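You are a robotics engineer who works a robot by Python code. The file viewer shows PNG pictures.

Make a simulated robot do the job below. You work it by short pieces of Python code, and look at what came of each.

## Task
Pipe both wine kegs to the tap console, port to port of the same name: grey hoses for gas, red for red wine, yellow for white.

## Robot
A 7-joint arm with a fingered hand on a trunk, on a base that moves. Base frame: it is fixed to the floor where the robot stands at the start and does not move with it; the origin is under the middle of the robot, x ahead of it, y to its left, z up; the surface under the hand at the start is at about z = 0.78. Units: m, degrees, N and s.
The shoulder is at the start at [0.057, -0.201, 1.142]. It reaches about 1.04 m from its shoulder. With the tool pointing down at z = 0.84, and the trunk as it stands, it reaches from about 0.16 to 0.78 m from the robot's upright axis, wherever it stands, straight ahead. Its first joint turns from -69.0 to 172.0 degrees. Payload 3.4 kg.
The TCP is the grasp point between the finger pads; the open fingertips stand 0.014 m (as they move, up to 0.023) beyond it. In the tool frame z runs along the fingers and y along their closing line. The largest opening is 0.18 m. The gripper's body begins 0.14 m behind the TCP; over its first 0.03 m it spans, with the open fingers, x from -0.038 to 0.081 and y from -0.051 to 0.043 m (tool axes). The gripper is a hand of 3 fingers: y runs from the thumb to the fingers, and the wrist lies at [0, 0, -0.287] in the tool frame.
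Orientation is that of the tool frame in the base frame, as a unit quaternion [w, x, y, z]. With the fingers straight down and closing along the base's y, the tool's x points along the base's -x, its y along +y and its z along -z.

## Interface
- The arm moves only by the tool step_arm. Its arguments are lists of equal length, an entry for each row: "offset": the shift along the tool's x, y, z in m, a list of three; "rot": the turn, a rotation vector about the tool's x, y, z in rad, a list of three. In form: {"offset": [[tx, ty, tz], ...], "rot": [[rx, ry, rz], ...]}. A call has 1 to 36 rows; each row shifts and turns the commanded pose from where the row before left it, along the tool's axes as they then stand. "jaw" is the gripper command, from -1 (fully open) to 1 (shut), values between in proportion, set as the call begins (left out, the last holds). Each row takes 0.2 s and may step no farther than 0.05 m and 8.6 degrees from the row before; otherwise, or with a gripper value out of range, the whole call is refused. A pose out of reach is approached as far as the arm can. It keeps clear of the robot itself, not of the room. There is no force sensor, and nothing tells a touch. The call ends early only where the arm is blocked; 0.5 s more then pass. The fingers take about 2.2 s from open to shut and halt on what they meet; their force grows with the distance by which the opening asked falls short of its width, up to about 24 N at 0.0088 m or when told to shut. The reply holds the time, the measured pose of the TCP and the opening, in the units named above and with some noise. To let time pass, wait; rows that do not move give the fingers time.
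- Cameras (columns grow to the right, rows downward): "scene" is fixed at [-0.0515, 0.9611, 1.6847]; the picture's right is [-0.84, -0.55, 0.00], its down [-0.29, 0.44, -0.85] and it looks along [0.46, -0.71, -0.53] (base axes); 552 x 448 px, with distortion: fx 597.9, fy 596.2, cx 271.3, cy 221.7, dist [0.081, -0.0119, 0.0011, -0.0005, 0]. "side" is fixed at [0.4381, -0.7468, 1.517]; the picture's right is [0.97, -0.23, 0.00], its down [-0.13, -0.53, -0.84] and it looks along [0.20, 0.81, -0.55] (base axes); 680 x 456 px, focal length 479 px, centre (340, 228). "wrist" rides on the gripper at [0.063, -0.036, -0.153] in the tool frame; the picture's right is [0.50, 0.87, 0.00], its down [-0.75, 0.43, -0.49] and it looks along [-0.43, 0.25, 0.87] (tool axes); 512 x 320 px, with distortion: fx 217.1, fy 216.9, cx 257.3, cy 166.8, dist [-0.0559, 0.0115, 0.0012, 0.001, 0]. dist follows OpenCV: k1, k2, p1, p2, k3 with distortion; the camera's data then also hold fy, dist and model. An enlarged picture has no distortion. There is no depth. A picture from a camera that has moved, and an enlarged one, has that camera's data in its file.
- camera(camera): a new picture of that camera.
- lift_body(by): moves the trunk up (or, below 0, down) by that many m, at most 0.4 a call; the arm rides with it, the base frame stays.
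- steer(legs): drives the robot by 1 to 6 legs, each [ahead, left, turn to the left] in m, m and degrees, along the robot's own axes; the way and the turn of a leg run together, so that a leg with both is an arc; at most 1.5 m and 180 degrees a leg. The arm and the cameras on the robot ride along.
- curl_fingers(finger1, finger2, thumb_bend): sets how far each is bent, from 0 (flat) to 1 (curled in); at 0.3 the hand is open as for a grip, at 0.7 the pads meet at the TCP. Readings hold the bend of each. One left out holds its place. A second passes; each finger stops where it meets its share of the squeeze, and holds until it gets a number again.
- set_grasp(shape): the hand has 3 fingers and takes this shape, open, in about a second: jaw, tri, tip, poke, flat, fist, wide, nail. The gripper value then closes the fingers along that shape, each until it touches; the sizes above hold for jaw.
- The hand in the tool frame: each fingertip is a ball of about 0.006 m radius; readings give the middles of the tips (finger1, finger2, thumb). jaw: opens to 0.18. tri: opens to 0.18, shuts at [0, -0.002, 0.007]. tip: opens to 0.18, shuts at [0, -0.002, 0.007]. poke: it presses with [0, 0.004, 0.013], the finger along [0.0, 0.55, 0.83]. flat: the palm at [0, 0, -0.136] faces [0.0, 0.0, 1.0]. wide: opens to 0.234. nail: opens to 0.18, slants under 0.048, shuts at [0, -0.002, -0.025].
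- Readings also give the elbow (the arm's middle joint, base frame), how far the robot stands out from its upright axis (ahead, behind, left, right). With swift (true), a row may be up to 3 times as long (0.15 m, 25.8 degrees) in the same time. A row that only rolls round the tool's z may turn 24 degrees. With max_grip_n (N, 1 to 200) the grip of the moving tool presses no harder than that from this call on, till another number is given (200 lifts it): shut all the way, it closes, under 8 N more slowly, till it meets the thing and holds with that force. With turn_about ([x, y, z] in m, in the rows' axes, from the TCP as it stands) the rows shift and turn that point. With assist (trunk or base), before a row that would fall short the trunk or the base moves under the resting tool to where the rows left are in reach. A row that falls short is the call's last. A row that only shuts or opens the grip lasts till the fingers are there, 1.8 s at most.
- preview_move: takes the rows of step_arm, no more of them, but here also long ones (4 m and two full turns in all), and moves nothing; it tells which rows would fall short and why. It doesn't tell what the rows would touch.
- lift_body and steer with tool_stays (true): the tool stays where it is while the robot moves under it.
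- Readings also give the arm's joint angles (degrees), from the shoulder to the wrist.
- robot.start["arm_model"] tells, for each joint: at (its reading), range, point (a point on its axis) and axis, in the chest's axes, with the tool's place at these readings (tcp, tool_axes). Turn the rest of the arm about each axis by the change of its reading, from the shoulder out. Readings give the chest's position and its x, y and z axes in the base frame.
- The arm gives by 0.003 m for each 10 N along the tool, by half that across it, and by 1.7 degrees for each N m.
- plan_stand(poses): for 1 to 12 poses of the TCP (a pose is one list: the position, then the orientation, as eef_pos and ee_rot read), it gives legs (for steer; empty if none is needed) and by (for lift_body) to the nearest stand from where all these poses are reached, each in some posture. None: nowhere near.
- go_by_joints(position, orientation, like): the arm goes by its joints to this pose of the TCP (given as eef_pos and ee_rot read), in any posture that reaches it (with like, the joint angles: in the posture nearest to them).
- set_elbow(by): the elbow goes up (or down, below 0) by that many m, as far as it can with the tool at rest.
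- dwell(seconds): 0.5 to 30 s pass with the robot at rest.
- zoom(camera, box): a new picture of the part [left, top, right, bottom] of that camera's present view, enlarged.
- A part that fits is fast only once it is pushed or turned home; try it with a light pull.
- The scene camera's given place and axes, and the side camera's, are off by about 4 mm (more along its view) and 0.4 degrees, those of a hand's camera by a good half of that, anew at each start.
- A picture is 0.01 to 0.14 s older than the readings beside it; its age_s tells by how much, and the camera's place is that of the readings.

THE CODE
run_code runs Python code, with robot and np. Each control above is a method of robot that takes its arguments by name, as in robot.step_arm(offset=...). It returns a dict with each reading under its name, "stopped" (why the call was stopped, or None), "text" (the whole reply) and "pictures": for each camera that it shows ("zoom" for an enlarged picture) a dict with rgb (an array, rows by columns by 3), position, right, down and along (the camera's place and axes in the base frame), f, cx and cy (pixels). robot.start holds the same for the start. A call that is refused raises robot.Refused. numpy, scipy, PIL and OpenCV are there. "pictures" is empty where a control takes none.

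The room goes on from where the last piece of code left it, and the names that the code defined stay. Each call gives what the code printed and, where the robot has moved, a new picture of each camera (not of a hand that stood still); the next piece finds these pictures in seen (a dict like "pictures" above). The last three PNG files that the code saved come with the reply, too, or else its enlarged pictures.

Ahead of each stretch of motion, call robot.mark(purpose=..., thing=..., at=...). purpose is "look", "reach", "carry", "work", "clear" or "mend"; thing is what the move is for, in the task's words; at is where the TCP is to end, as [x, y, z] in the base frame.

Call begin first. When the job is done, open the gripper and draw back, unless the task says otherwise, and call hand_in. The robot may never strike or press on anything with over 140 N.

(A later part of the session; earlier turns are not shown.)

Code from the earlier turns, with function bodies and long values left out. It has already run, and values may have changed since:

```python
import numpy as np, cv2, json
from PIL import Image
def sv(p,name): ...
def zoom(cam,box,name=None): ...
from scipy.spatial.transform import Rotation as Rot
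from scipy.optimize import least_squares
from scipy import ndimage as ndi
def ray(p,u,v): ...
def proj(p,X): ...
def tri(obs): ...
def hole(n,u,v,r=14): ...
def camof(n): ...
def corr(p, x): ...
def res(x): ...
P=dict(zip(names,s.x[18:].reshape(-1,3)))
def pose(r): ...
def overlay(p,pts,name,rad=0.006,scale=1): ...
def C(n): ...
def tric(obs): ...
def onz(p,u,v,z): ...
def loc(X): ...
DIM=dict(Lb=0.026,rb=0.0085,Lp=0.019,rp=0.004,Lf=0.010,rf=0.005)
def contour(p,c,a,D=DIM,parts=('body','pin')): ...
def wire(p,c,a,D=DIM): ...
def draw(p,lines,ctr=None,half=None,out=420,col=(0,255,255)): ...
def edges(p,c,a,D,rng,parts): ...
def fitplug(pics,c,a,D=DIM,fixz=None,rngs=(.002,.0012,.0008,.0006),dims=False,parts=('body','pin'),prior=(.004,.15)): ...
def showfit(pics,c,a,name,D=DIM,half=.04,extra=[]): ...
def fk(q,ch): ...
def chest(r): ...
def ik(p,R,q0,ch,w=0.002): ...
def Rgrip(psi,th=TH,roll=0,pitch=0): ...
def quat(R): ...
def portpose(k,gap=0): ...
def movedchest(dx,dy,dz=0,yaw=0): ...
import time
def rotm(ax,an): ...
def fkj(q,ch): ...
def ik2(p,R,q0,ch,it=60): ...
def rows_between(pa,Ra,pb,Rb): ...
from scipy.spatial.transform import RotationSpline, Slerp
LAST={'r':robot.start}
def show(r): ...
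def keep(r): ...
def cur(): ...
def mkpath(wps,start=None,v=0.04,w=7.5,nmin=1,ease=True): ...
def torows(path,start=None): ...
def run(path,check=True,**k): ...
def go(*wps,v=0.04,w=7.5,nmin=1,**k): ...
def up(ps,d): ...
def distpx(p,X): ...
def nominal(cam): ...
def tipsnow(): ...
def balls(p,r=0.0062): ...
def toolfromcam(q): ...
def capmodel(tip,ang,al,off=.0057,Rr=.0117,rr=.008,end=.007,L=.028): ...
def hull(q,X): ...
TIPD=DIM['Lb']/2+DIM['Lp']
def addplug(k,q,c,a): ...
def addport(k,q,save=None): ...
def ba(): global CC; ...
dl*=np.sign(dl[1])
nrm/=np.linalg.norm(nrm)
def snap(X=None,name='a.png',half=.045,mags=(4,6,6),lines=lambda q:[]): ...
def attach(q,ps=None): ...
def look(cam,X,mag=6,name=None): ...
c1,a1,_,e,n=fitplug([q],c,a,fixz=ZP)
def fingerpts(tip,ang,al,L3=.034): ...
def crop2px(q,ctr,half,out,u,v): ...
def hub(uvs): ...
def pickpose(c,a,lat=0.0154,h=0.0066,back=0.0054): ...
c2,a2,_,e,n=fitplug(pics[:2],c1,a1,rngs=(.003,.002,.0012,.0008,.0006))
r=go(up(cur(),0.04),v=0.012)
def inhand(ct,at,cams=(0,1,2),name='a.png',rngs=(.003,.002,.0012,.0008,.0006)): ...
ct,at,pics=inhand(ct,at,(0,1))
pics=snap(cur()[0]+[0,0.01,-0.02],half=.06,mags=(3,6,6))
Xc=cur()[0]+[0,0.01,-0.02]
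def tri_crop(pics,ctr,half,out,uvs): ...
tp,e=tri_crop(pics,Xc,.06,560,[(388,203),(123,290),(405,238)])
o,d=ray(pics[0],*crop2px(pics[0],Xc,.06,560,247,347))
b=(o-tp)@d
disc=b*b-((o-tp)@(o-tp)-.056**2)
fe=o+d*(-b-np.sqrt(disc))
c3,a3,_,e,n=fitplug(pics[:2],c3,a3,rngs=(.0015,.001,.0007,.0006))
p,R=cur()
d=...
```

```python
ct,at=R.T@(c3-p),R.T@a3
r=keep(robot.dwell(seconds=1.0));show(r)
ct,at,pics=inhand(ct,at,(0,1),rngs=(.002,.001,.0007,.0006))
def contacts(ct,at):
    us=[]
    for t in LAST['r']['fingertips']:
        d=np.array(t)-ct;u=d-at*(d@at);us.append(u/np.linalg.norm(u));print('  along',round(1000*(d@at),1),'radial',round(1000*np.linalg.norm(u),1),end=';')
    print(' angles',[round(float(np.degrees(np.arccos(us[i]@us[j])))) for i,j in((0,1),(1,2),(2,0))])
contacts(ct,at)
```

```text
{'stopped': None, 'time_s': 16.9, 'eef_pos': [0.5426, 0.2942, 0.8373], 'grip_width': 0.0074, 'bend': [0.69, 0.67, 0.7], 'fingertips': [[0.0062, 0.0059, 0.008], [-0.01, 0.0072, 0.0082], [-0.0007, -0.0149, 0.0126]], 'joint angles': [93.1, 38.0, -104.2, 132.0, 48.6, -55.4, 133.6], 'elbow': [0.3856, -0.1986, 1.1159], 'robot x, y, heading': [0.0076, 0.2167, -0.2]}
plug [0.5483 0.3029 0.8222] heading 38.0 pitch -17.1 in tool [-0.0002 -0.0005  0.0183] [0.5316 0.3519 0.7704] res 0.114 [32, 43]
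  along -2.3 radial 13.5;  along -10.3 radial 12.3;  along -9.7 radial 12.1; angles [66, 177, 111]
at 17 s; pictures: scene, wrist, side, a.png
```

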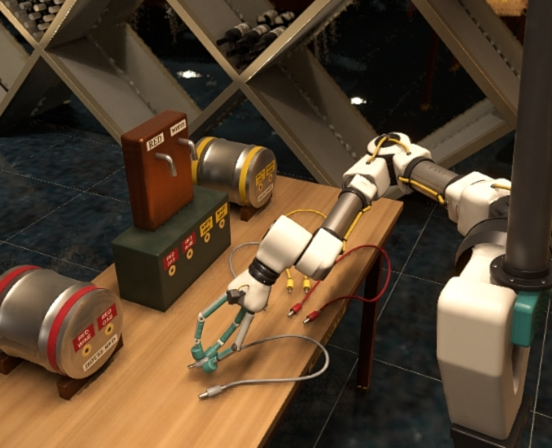

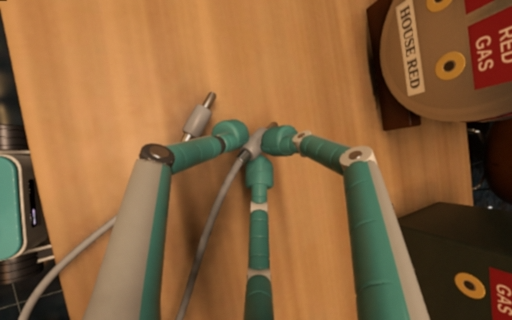

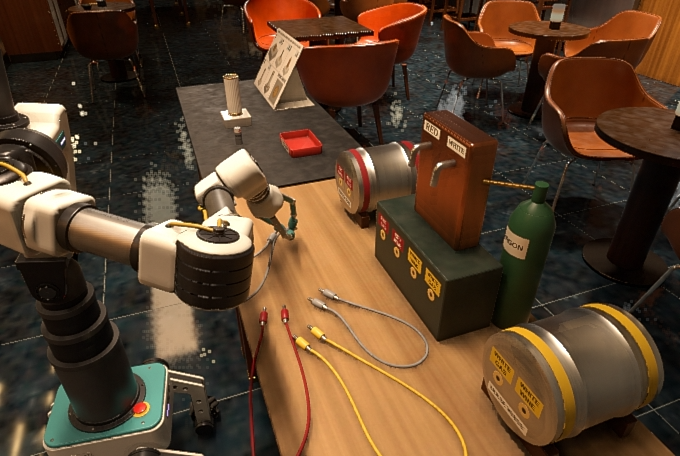

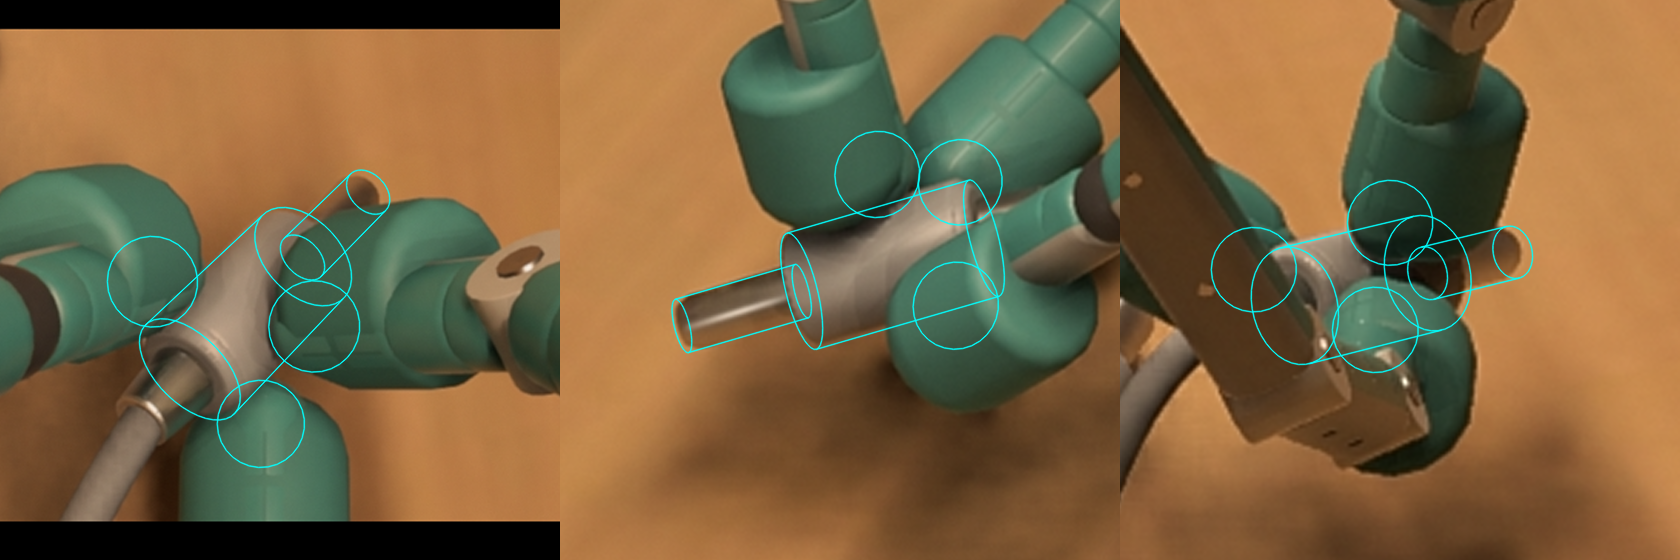

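```python
def toolfor(ct,at,c,a,roll=0):
    zt=np.array([0,0,1.]);e=zt-at*(zt@at);e/=np.linalg.norm(e);A=np.array([at,e,np.cross(at,e)]).T
    dn=np.array([0,0,-1.]);f=dn-a*(dn@a);f/=np.linalg.norm(f);f=rotm(a,roll)@f;B=np.array([a,f,np.cross(a,f)]).T
    R=B@A.T;return c-R@ct,R
def atport(k,gap,roll=0): return toolfor(ct,at,P[k]-nrm*(TIPD+gap),nrm,roll)
tg=atport('c_rg',0.015);p,R=cur()
print(np.degrees(Rot.from_matrix(tg[1]@R.T).as_rotvec()),tg[0])
def blend(A,B,t,dp=(0,0,0)): return (A[0]*(1-t)+B[0]*t+np.array(dp),Slerp([0,1],Rot.from_matrix([A[1],B[1]]))(t).as_matrix())
robot.mark(purpose='carry',thing='grey gas hose, first plug to console RED GAS',at=list(map(float,tg[0])))
r=go(blend(cur(),tg,.55,(-.02,-.01,.025)),tg,v=0.025,w=5);show(r)
ct,at,pics=inhand(ct,at,(0,1,2));contacts(ct,at)
```

```text
[ -7.0844 -21.5278 -28.0817] [0.6957 0.1435 0.8877]
11 rows; err mm [ 0.  -1.3 -1.3] deg [-0.26 -0.18 -0.29] stopped None
{'stopped': None, 'time_s': 19.6, 'eef_pos': [0.6957, 0.1422, 0.8864], 'grip_width': 0.0074, 'bend': [0.69, 0.67, 0.7], 'fingertips': [[0.0062, 0.0059, 0.008], [-0.01, 0.0072, 0.0082], [-0.0007, -0.0149, 0.0126]], 'joint angles': [92.1, 43.0, -106.0, 125.4, 23.1, -72.3, 148.8], 'elbow': [0.3656, -0.2223, 1.1116], 'robot x, y, heading': [0.0076, 0.2167, -0.2]}
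plug [0.7086 0.1448 0.8754] heading 6.6 pitch -0.1 in tool [ 0.0005 -0.0009  0.0171] [0.5255 0.3558 0.7728] res 0.127 [34, 40, 41]
  along -1.6 radial 12.7;  along -9.5 radial 12.9;  along -9.1 radial 11.6; angles [68, 171, 121]
at 20 s; pictures: scene, wrist, side, a.png
```

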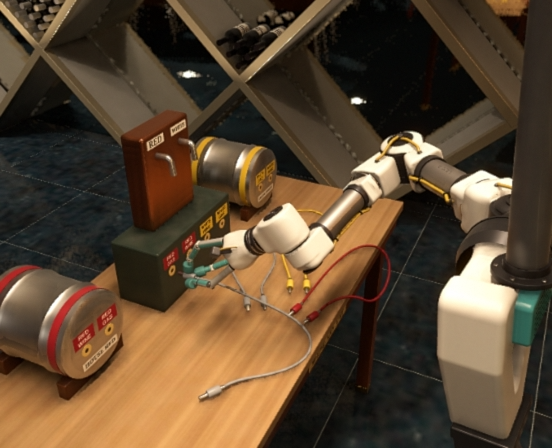

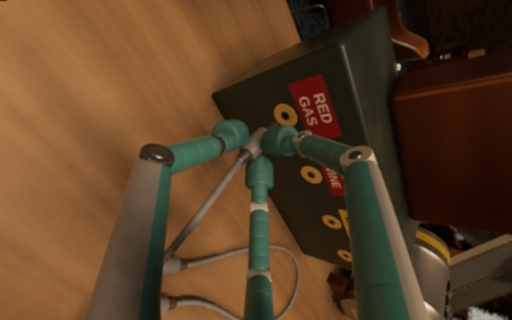

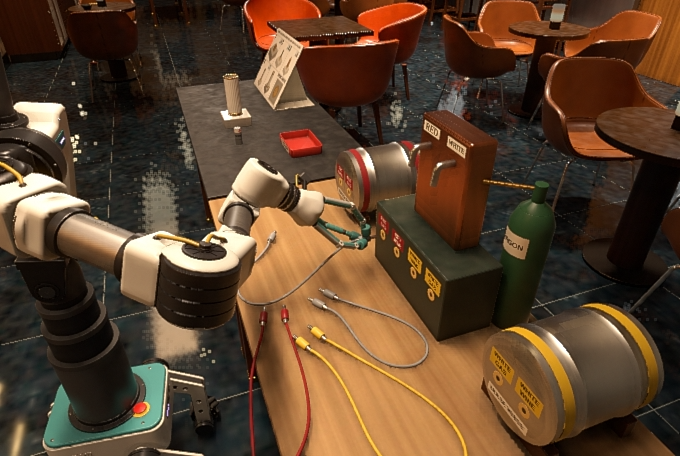

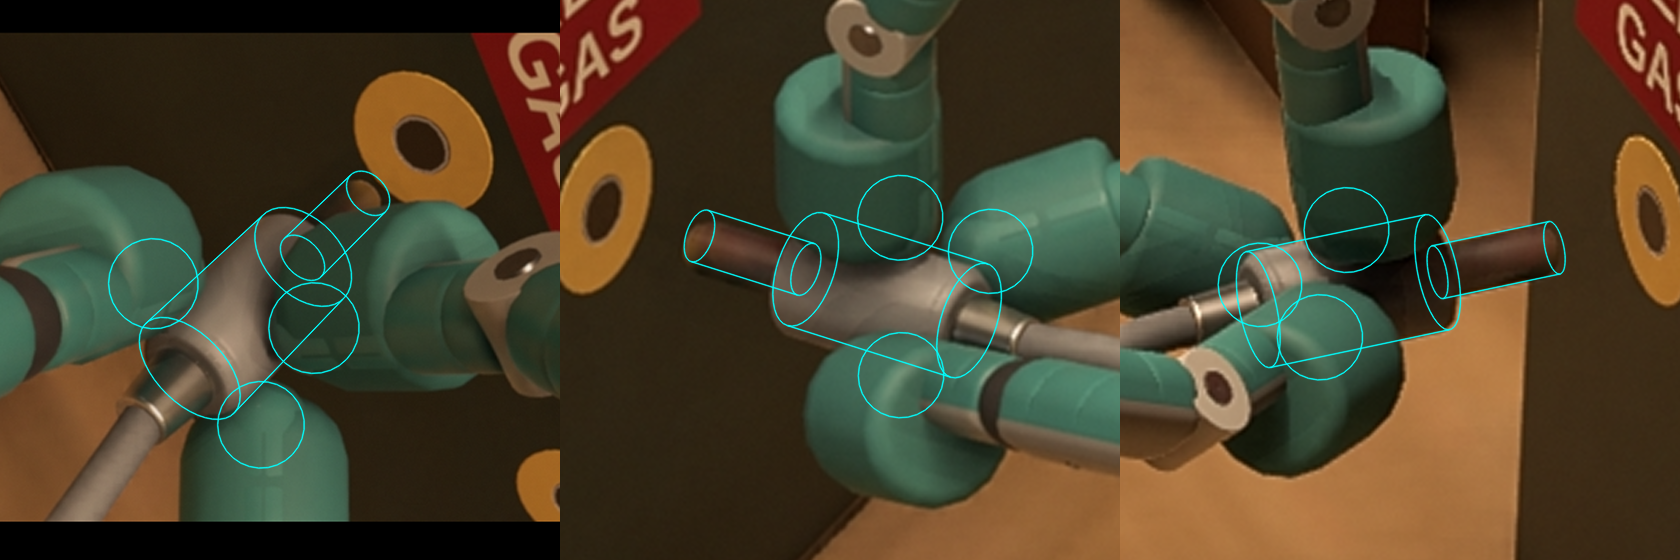

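```python
_edges=edges
def edges(p,c,a,D,rng,parts):
    if 'teal' not in p:
        im=cv2.GaussianBlur(p['rgb'].astype(np.float32),(0,0),1.0);pxm=p['f']/((c-p['position'])@p['along'])
        p['teal']=ndi.binary_dilation(im[...,1]>im[...,0]*1.15+3,iterations=max(2,int(pxm*.0009)))
    K=contour(p,c,a,D,parts);out=[]
    for e in _edges(p,c,a,D,rng,parts):
        u,v=e[1].astype(int);u2,v2=proj(p,K[e[0]][0]).astype(int)
        if not p['teal'][v,u] and not p['teal'][v2,u2]: out.append(e)
    return out
def ringfit(q,k,rad=0.0135):
    """image shift of the port's brass ring against its predicted place"""
    im=np.sqrt(cv2.GaussianBlur(q['rgb'].astype(np.float32),(0,0),.8)+4);Yl=(im[...,0]+im[...,1])/2-im[...,2]*.6
    pxm=q['f']/((P[k]-q['position'])@q['along']);ez=np.array([0,0,1.]);sh=np.zeros(2);sc=1.
    g=q['rgb'].astype(float);teal=ndi.binary_dilation(g[...,1]>g[...,0]*1.15+3,iterations=3)
    for rng in(.003,.0015,.0007):
        A=[];b=[];uv0=proj(q,P[k])
        for t in np.linspace(0,2*np.pi,72,endpoint=False):
            e=dl*np.cos(t)+ez*np.sin(t);tt=-dl*np.sin(t)+ez*np.cos(t)
            uv=proj(q,P[k]+e*rad);T=proj(q,P[k]+e*rad+tt*1e-4)-uv;T/=np.linalg.norm(T);n=np.array([-T[1],T[0]]);n*=np.sign(n@(uv-uv0))
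            u1=uv0+(uv-uv0)*sc+sh;Rg=max(2,rng*pxm);ss=np.arange(-Rg-1,Rg+1.01,.25);w=u1-.5+ss[:,None]*n
            if w.min()<1 or w[:,0].max()>im.shape[1]-2 or w[:,1].max()>im.shape[0]-2: continue
            pr=ndi.map_coordinates(Yl,[w[:,1],w[:,0]],order=1);gr=pr[:-8]-pr[8:];j=gr.argmax();x=u1+n*ss[4+j]
            if gr[j]>.5 and not teal[int(x[1]),int(x[0])]: A.append([*n,n@(uv-uv0)]);b.append(n@(x-uv0))
        if len(A)<12: return None
        A=np.array(A);b=np.array(b)
        s=least_squares(lambda x:np.r_[(A@x-b)/pxm/.00015,(x[2]-1)/.01],[*sh,sc],loss='cauchy');sh=s.x[:2];sc=s.x[2]
    return sh,sc,int((abs(s.fun)<2).sum()),pxm
def portfix(q,k):
    rf=ringfit(q,k)
    if rf is None or rf[2]<18: print('   no ring',q['cam']);return q
    sh,sc,n,pxm=rf;q=dict(q);q['position']=q['position']-(q['right']*sh[0]+q['down']*sh[1])/pxm
    print('   ',q['cam'],'ring shift mm',(sh/pxm*1000).round(2),'scale',round(sc,3),'n',n);return q
def circ(k,r): return [P[k]+r*(dl*np.cos(t)+np.array([0,0,1.])*np.sin(t)) for t in np.linspace(0,2*np.pi,50)]
def align(k,cams=(0,1,2),name='a.png',rngs=(.002,.0012,.0008,.0006),pics=None,parts=('body','pin')):
    global ct,at,AP
    p,R=cur();c=p+R@ct;a=R@at;mid=(c+P[k])/2+a*.003
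    pics=pics or [portfix(look(n,mid,m),k) for n,m in zip(('wrist','scene','side'),(3.6,6,6))]
    c,a,_,e,n=fitplug([pics[i] for i in cams],c,a,rngs=rngs,parts=parts);AP=pics
    Image.fromarray(np.hstack([draw(q,wire(q,c,a)+[circ(k,.0135),circ(k,.0045)],mid,.042,600) for q in pics])).save(name)
    ct,at=R.T@(c-p),R.T@a;d=c+a*TIPD-P[k]
    print('tip: depth %.1f left %.2f up %.2f mm; yaw %.1f pitch %.1f'%(d@nrm*1000,d@dl*1000,d[2]*1000,np.degrees(np.arcsin(a@dl)),np.degrees(np.arcsin(a[2]))),'res',round(e,3),n,'in tool',ct,at)
    return c,a
c,a=align('c_rg')
for cams in[(0,1),(0,2),(1,2)]: align('c_rg',cams,'b.png',pics=AP)
c,a=align('c_rg',pics=AP)
import os;os.remove('b.png')
```

```text
wrist ring shift mm [0.5  1.54] scale 0.942 n 59
    scene ring shift mm [-0.17  0.03] scale 0.951 n 70
    side ring shift mm [ 0.07 -0.09] scale 0.956 n 65
tip: depth -15.6 left -1.64 up 0.07 mm; yaw -3.8 pitch 2.4 res 0.107 [22, 32, 33] in tool [ 0.0006 -0.0022  0.018 ] [0.5212 0.4189 0.7435]
tip: depth -16.5 left 0.90 up 2.33 mm; yaw -0.5 pitch 3.6 res 0.152 [28, 32] in tool [ 0.0015 -0.0025  0.0162] [0.5665 0.3804 0.731 ]
tip: depth -15.5 left -1.11 up -0.36 mm; yaw -3.1 pitch 1.7 res 0.081 [21, 33] in tool [ 0.0007 -0.0023  0.0181] [0.5205 0.4042 0.7522]
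tip: depth -15.4 left -0.11 up -1.05 mm; yaw -0.8 pitch 0.3 res 0.094 [32, 33] in tool [ 0.0006 -0.0021  0.018 ] [0.5281 0.3607 0.7688]
tip: depth -15.3 left 0.12 up -1.10 mm; yaw -0.4 pitch 0.2 res 0.1 [27, 31, 34] in tool [ 0.0007 -0.002   0.0181] [0.5312 0.3541 0.7697]
at 20 s; pictures: a.png
```

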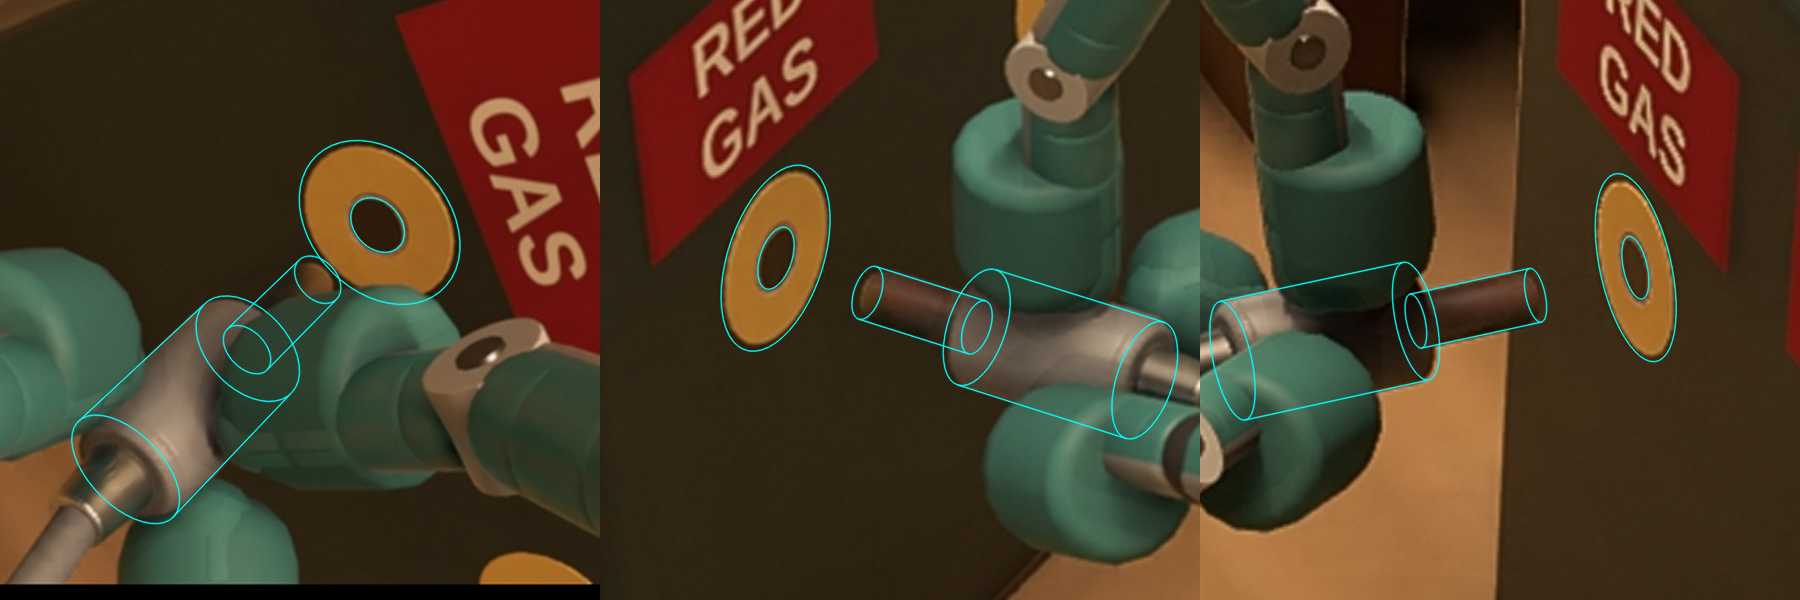

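```python
ringfit.__defaults__=(0.0128,)
def score(pics,c,a,parts=('body','pin')):
    S=0
    for p in pics:
        if 'sq' not in p: p['sq']=np.sqrt(cv2.GaussianBlur(p['rgb'].astype(np.float32),(0,0),0.8)+4)
        im=p['sq'];K=contour(p,c,a,DIM,parts);pxm=p['f']/((c-p['position'])@p['along']);h=max(1,pxm*.0003)
        uv=np.array([proj(p,k[0]) for k in K]);T=np.array([proj(p,k[0]+k[1]*1e-4) for k in K])-uv;T/=np.linalg.norm(T,axis=1)[:,None];n=np.c_[-T[:,1],T[:,0]]
        def smp(w): return np.stack([ndi.map_coordinates(im[...,k],[w[:,1]-.5,w[:,0]-.5],order=1,mode='nearest') for k in range(3)],1)
        g=smp(uv+n*h)-smp(uv-n*h);gm=g.mean(1,keepdims=True);g=np.sqrt(gm[:,0]**2*.6+((g-gm)**2).sum(1)*3)
        ok=ndi.map_coordinates(p['teal'].astype(float),[uv[:,1]-.5,uv[:,0]-.5],order=0,cval=1)<.5
        S+=(np.tanh(g/.9)*ok).sum()
    return S
_fit=fitplug
def fitplug(pics,c,a,tries=6,**k):
    rg=np.random.default_rng(0);best=None
    for i in range(tries):
        c_,a_=(c,a) if best is None or i%2 else best[1][:2]
        if i: c_=c_+rg.normal(0,.0008,3);a_=a_+rg.normal(0,.035,3)
        kk=dict(k)
        if i and i%2==0: kk['rngs']=(.001,.0007,.0006)
        o=_fit(pics,c_,a_,**kk);s=score(pics,o[0],o[1],k.get('parts',('body','pin')))
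        if best is None or s>best[0]: best=(s,o)
    return best[1]
t=time.time();c,a=align('c_rg',pics=AP);print(time.time()-t)
def advance(k,depth,fixrot=True,lat=True,v=0.006,mid=None):
    """pose that puts the pin's tip at this depth on the port's axis"""
    p,R=cur();a=R@at;tip=p+R@(ct+at*TIPD)
    if fixrot:
        w=np.cross(a,nrm);R=Rot.from_rotvec(w).as_matrix()@R
    t2=P[k]+nrm*depth if lat else tip+nrm*(depth-(tip-P[k])@nrm)
    return t2-R@(ct+at*TIPD),R
robot.mark(purpose='work',thing='push grey plug into console RED GAS',at=list(map(float,advance('c_rg',.018)[0])))
r=go(advance('c_rg',-0.002),v=0.006)
c,a=align('c_rg')
```

```text
tip: depth -15.2 left 0.13 up -1.10 mm; yaw -0.4 pitch 0.2 res 0.1 [27, 31, 34] in tool [ 0.0007 -0.002   0.0181] [0.5313 0.3535 0.7699]
7.231508016586304
4 rows; err mm [-1.   1.2 -0.5] deg [0.42 0.01 0.06] stopped None
    wrist ring shift mm [-0.53  0.28] scale 0.997 n 43
    scene ring shift mm [-0.23 -0.06] scale 0.999 n 65
    side ring shift mm [ 0.14 -0.05] scale 1.002 n 62
tip: depth -2.8 left 0.05 up 0.10 mm; yaw 0.2 pitch 0.0 res 0.093 [26, 35, 34] in tool [ 0.0003 -0.0005  0.0178] [0.5321 0.3519 0.7701]
at 21 s; pictures: scene, wrist, side, a.png
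```

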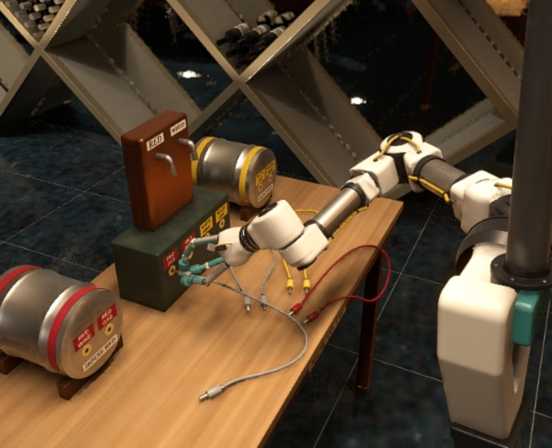

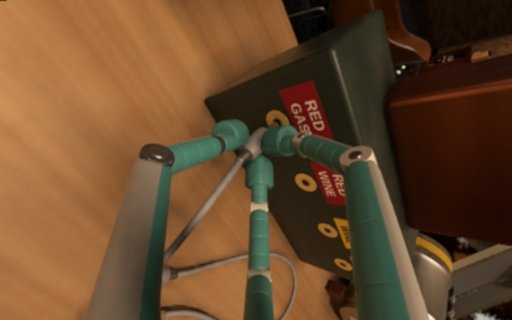

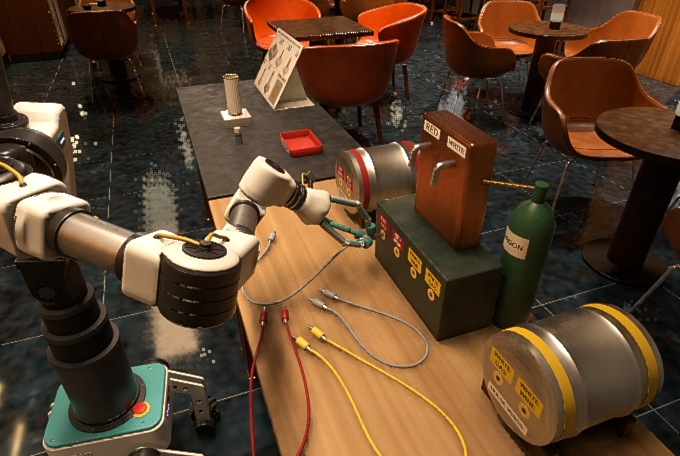

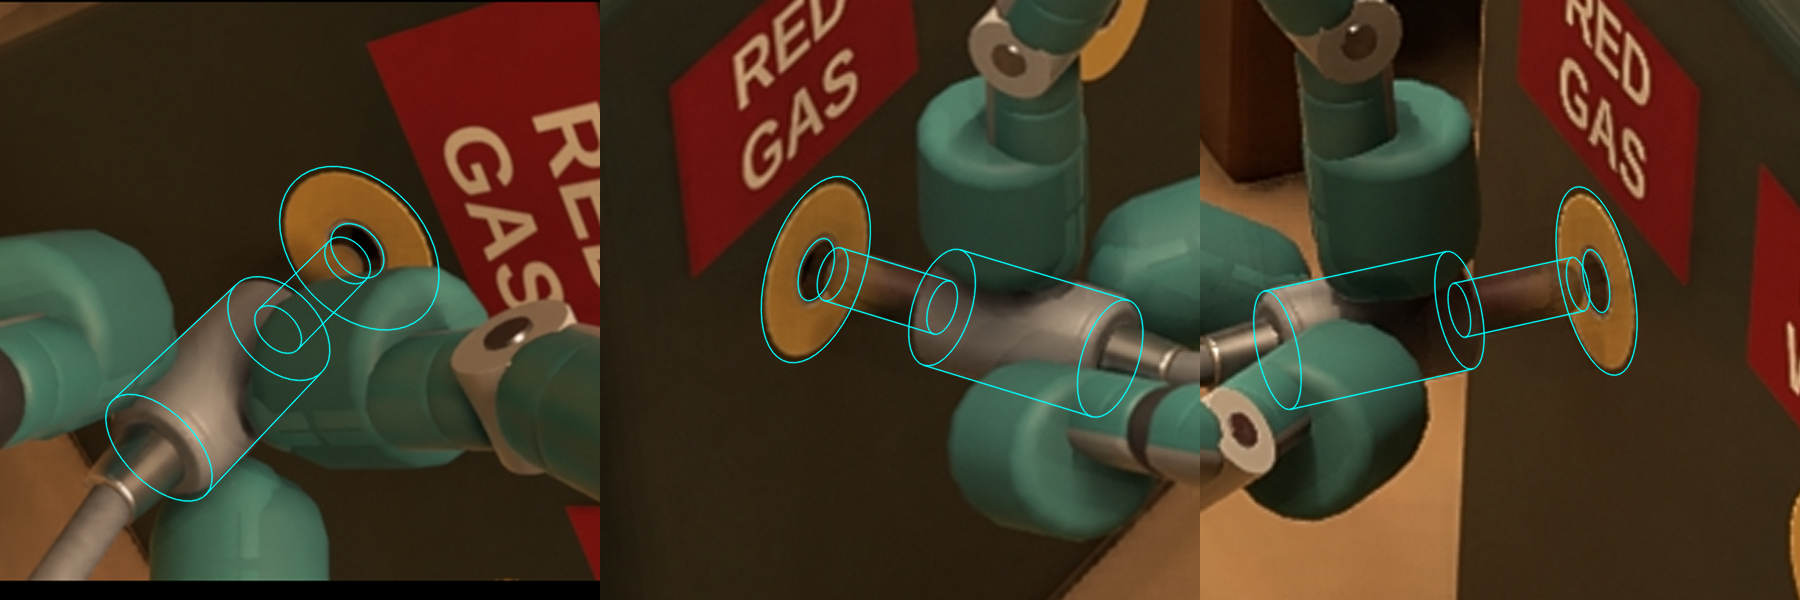

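```python
def shift(d): p,R=cur();return (p+np.array(d),R)
r=go(shift(nrm*0.0148),v=0.005);show(r)
c,a=align('c_rg',parts=('body',),rngs=(.003,.002,.001,.0006));contacts(ct,at)
```

```text
5 rows; err mm [-0.2 -1.1  2.7] deg [-0.21  0.22 -0.01] stopped None
{'stopped': None, 'time_s': 22.2, 'eef_pos': [0.7224, 0.1455, 0.8899], 'grip_width': 0.0074, 'bend': [0.69, 0.67, 0.7], 'fingertips': [[0.0062, 0.0059, 0.008], [-0.0114, 0.0078, 0.0082], [-0.0007, -0.0149, 0.0126]], 'joint angles': [92.3, 41.9, -104.4, 120.8, 25.7, -69.0, 146.0], 'elbow': [0.371, -0.2194, 1.112], 'robot x, y, heading': [0.0076, 0.2167, -0.2]}
    wrist ring shift mm [1.24 0.26] scale 1.023 n 30
    scene ring shift mm [-0.27 -0.12] scale 0.999 n 45
    side ring shift mm [ 0.32 -0.04] scale 0.993 n 51
tip: depth 8.9 left 1.76 up 0.13 mm; yaw 3.2 pitch -1.4 res 0.074 [12, 12, 12] in tool [-0.0017 -0.0032  0.017 ] [0.5479 0.2986 0.7815]
  along 0.0 radial 15.0;  along -8.9 radial 14.5;  along -6.3 radial 10.9; angles [62, 173, 111]
at 22 s; pictures: scene, wrist, side, a.png
```

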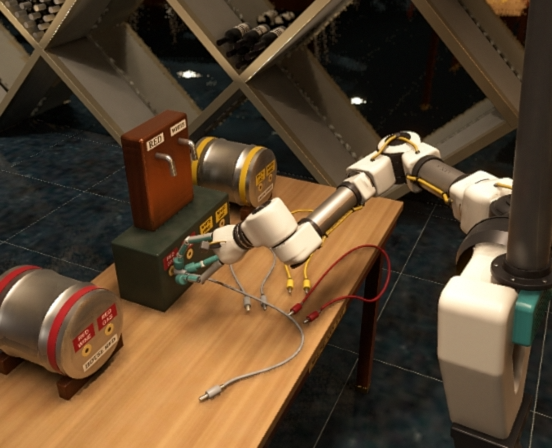

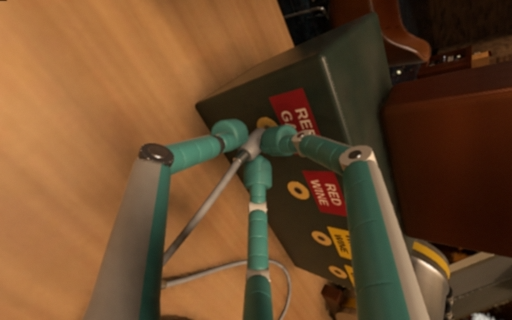

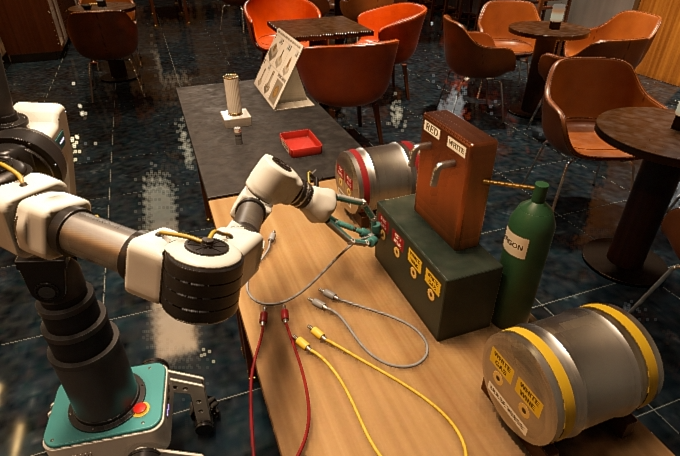

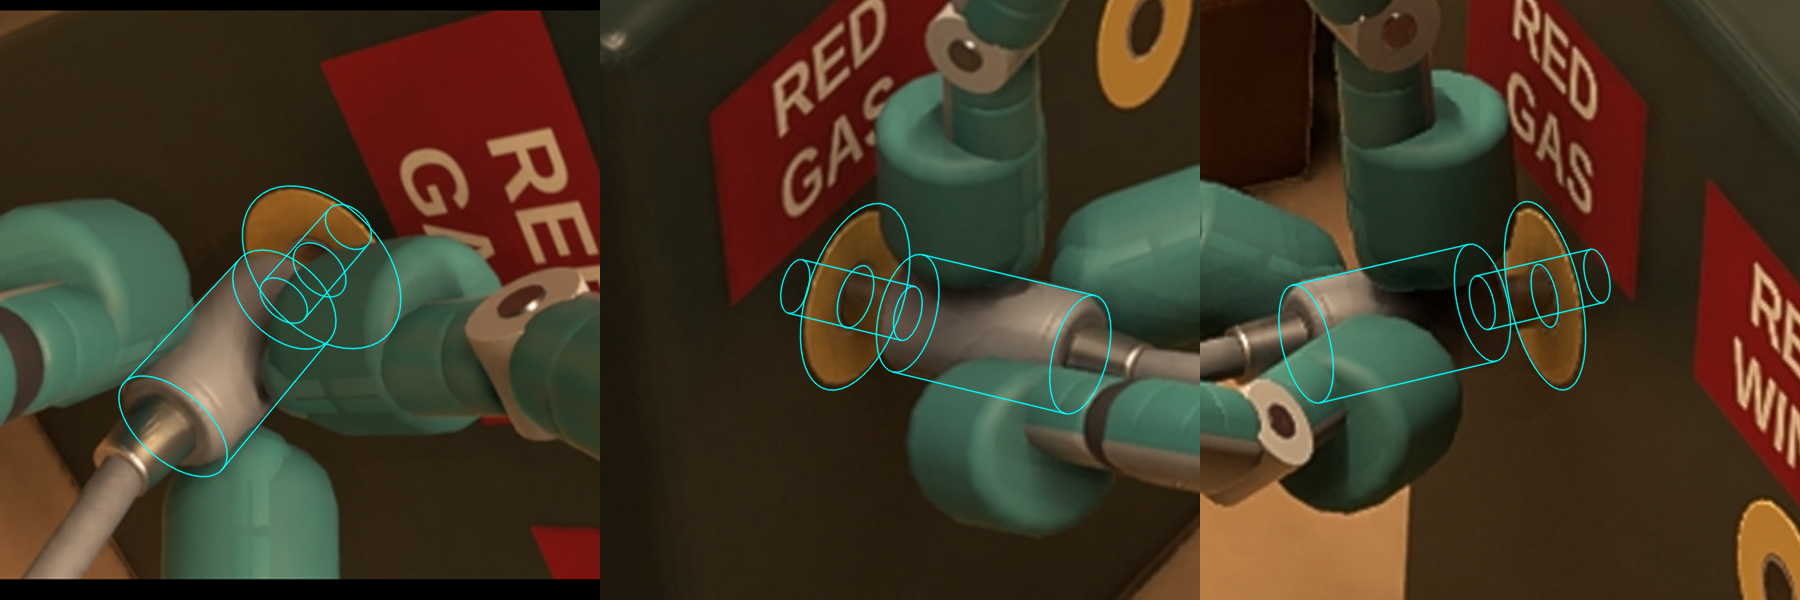

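```python
r=go(shift(nrm*0.012),v=0.004);show(r)
c,a=align('c_rg',parts=('body',),rngs=(.003,.002,.001,.0006));contacts(ct,at)
Image.fromarray(np.hstack([draw(q,[],P['c_rg']-nrm*.012,.035,600) for q in AP])).save('b.png')
```

```text
5 rows; err mm [ 0.3  0.7 -1. ] deg [-0.19  0.02  0.08] stopped None
{'stopped': None, 'time_s': 23.6, 'eef_pos': [0.7346, 0.1477, 0.8889], 'grip_width': 0.0073, 'bend': [0.69, 0.67, 0.7], 'fingertips': [[0.0062, 0.0059, 0.008], [-0.0118, 0.0055, 0.0083], [-0.0007, -0.0149, 0.0126]], 'joint angles': [93.7, 40.9, -105.2, 119.0, 26.8, -67.8, 145.8], 'elbow': [0.3755, -0.2139, 1.1151], 'robot x, y, heading': [0.0076, 0.2167, -0.2]}
    wrist ring shift mm [ 2.05 -0.64] scale 1.019 n 25
    scene ring shift mm [-0.26 -0.31] scale 1.005 n 28
    side ring shift mm [ 0.15 -0.09] scale 1.007 n 31
tip: depth 19.9 left 10.38 up -0.06 mm; yaw 15.6 pitch 0.5 res 0.074 [12, 13, 10] in tool [-0.0013 -0.0043  0.0169] [0.6686 0.1237 0.7332]
  along -0.2 radial 15.5;  along -12.1 radial 11.5;  along -4.0 radial 10.7; angles [58, 171, 113]
at 24 s; pictures: scene, wrist, side, a.png, b.png
```

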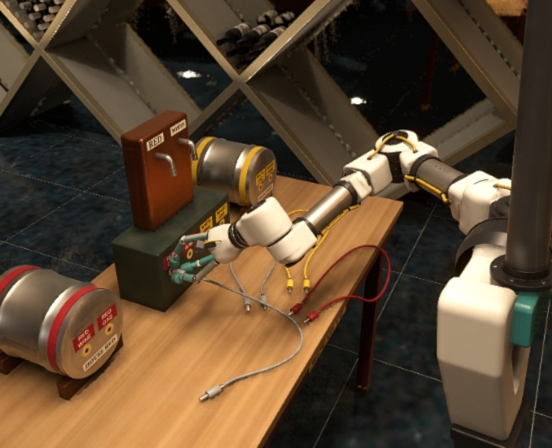

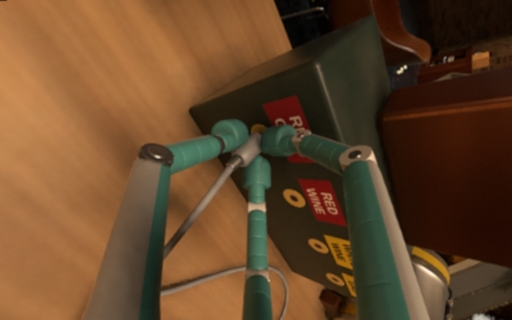

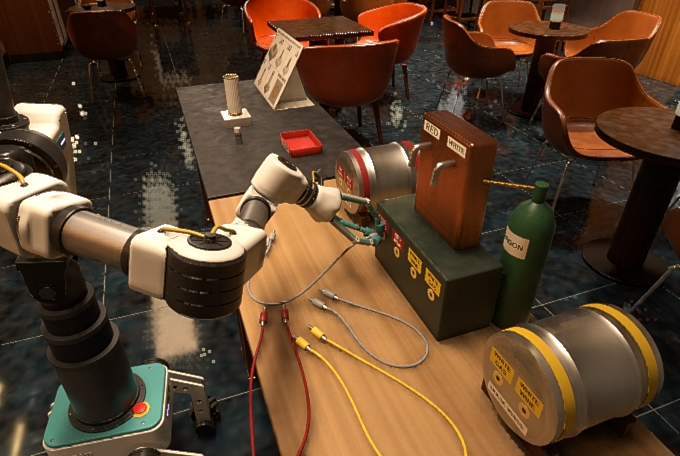

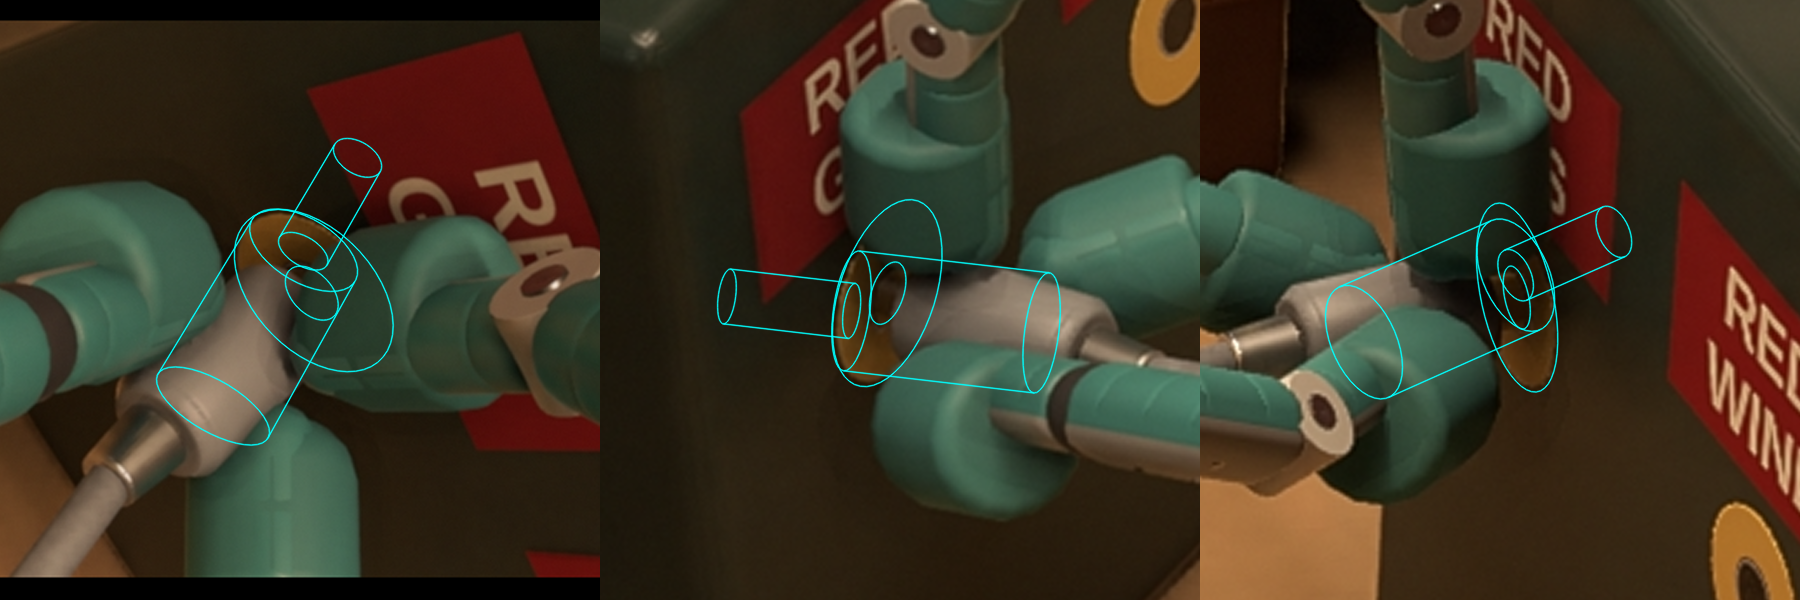

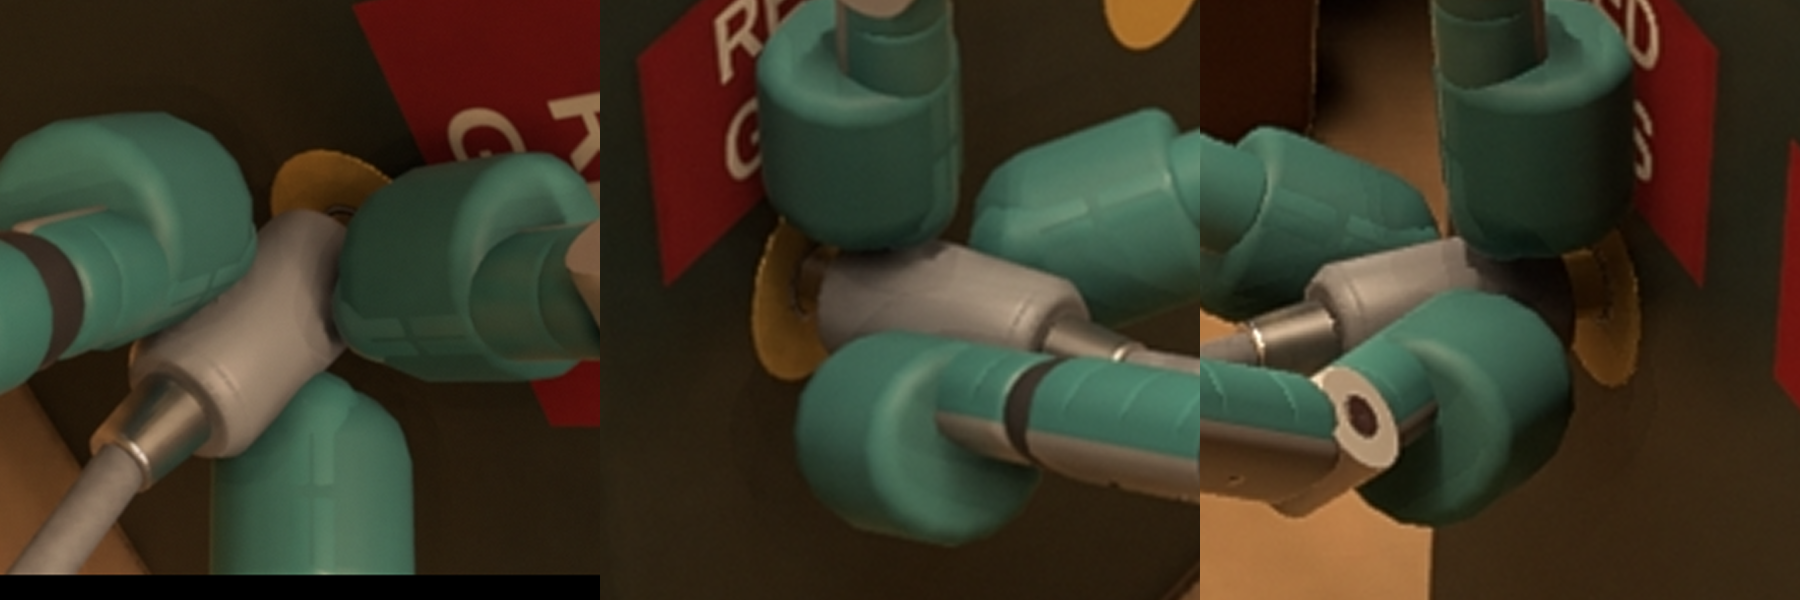

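```python
def seated(k,pics=None,name='a.png',cams=(0,1,2),lo=0.002):
    """fit a plug whose pin is in the port"""
    global ct,at,AP
    mid=P[k]-nrm*.018
    pics=pics or [portfix(look(n,mid,m),k) for n,m in zip(('wrist','scene','side'),(3.6,6,6))];AP=pics
    use=[pics[i] for i in cams]
    for q in use: edges(q,mid,nrm,DIM,.001,('body',))
    def mk(x):
        a=nrm+dl*x[1]+np.array([0,0,x[2]]);a/=np.linalg.norm(a);return P[k]+a*(x[0]-TIPD),a
    cand=sorted([(-score(use,*mk((d,y,z)),('body',)),d,y,z) for d in np.arange(lo,.0195,.0007) for y in(-.05,0,.05) for z in(-.05,0,.05)])
    from scipy.optimize import minimize
    best=min((minimize(lambda x:-score(use,*mk((x[0]*.02,x[1],x[2])),('body',)),[d/.02,y,z],method='Nelder-Mead',options=dict(maxfev=70,initial_simplex=np.array([d/.02,y,z])+np.vstack([np.zeros(3),np.eye(3)*.02]))) for _,d,y,z in cand[:3]),key=lambda s:s.fun)
    x=best.x*[.02,1,1];c,a=mk(x);p,R=cur();ct,at=R.T@(c-p),R.T@a
    print('depth %.1f mm (home 18) yaw %.1f pitch %.1f score %.1f'%(x[0]*1000,np.degrees(x[1]),np.degrees(x[2]),-best.fun))
    Image.fromarray(np.vstack([np.hstack([draw(q,L(q),mid,.036,480) for q in pics]) for L in(lambda q:wire(q,c,a)[:4],lambda q:[])])).save(name)
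    return x
x=seated('c_rg',AP);contacts(ct,at)
```

```text
depth 12.6 mm (home 18) yaw -1.2 pitch 2.7 score 44.1
  along 10.1 radial 15.2;  along 0.2 radial 13.1;  along 1.5 radial 10.6; angles [64, 169, 105]
at 24 s; pictures: a.png
```

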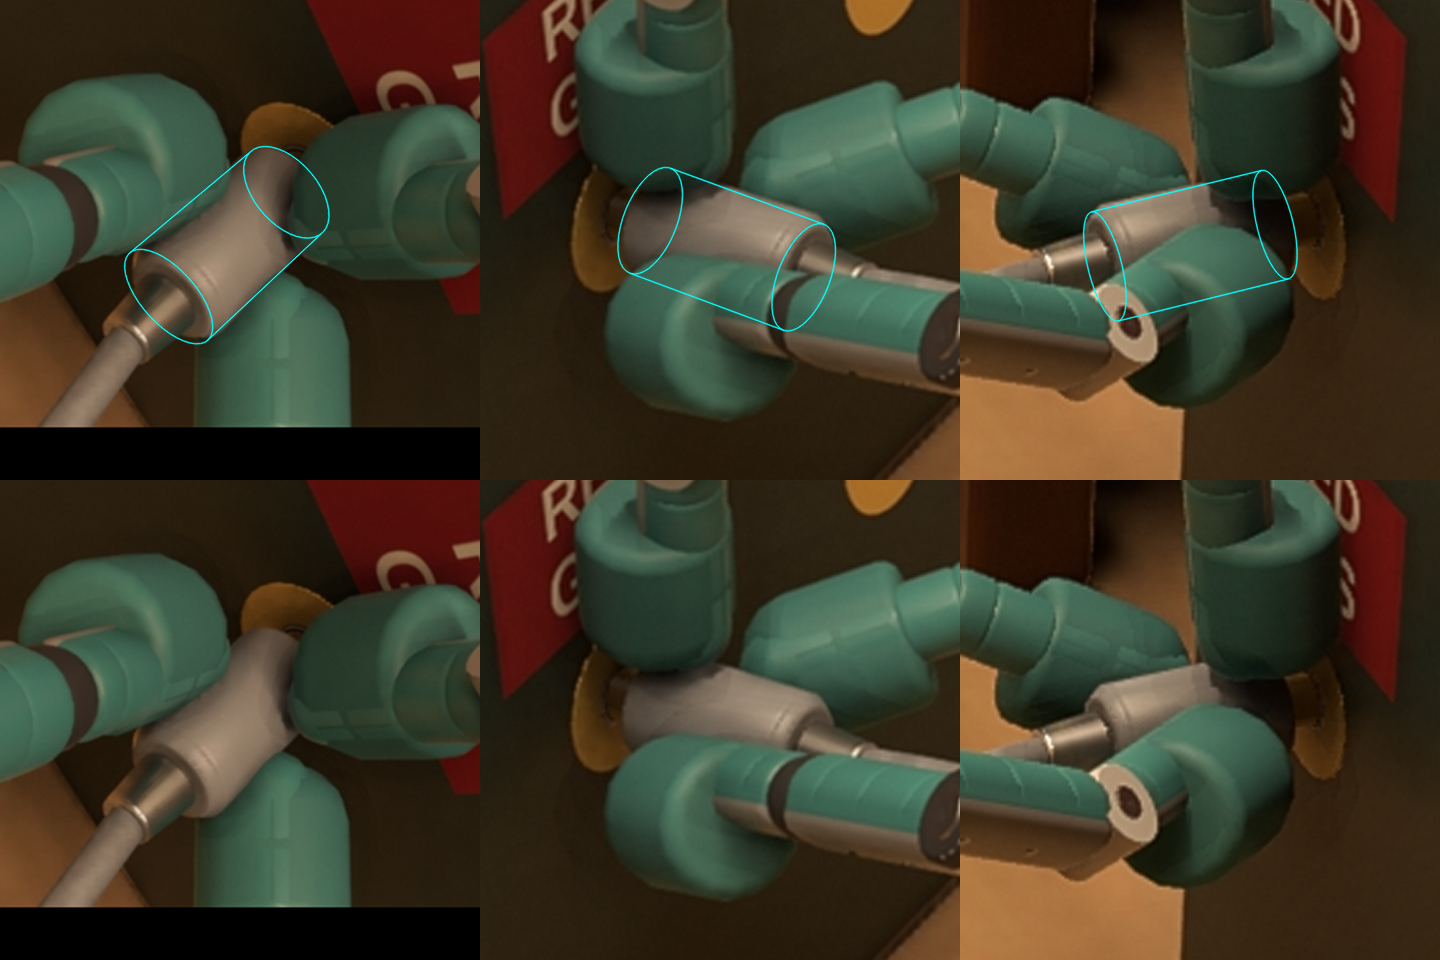

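```python
robot.mark(purpose='mend',thing='grey plug in console RED GAS, grip slid',at=list(map(float,shift(-nrm*.0105)[0])))
r=keep(robot.curl_fingers(finger2=0.60,thumb_bend=0.60));show(r)
r=go(shift(-nrm*0.0105),v=0.006);show(r)
x=seated('c_rg');contacts(ct,at)
```

```text
{'stopped': None, 'time_s': 24.8, 'eef_pos': [0.7347, 0.1481, 0.8889], 'grip_width': 0.019, 'bend': [0.7, 0.6, 0.6], 'fingertips': [[0.0064, 0.0029, 0.0076], [-0.025, 0.0155, 0.0084], [-0.0001, -0.0302, 0.0076]], 'joint angles': [93.7, 40.8, -105.2, 118.7, 26.5, -67.8, 145.8], 'elbow': [0.376, -0.2124, 1.1138], 'robot x, y, heading': [0.0077, 0.2167, -0.2]}
4 rows; err mm [ 1.1 -0.9 -1.2] deg [0. 0. 0.] stopped None
{'stopped': None, 'time_s': 26.2, 'eef_pos': [0.7254, 0.1459, 0.8877], 'grip_width': 0.0191, 'bend': [0.7, 0.6, 0.6], 'fingertips': [[0.0056, 0.003, 0.0078], [-0.025, 0.0155, 0.0084], [-0.0001, -0.0302, 0.0076]], 'joint angles': [93.3, 41.6, -105.0, 120.7, 25.8, -69.0, 146.3], 'elbow': [0.3736, -0.2173, 1.1142], 'robot x, y, heading': [0.0076, 0.2167, -0.2]}
    wrist ring shift mm [0.17 0.79] scale 1.009 n 27
    scene ring shift mm [-0.06 -0.26] scale 1.013 n 40
    side ring shift mm [ 0.42 -0.03] scale 0.984 n 50
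depth 12.5 mm (home 18) yaw -1.5 pitch 1.0 score 66.8
  along -1.2 radial 12.4;  along -12.1 radial 29.4;  along -17.2 radial 23.0; angles [87, 163, 111]
at 26 s; pictures: scene, wrist, side, a.png
```

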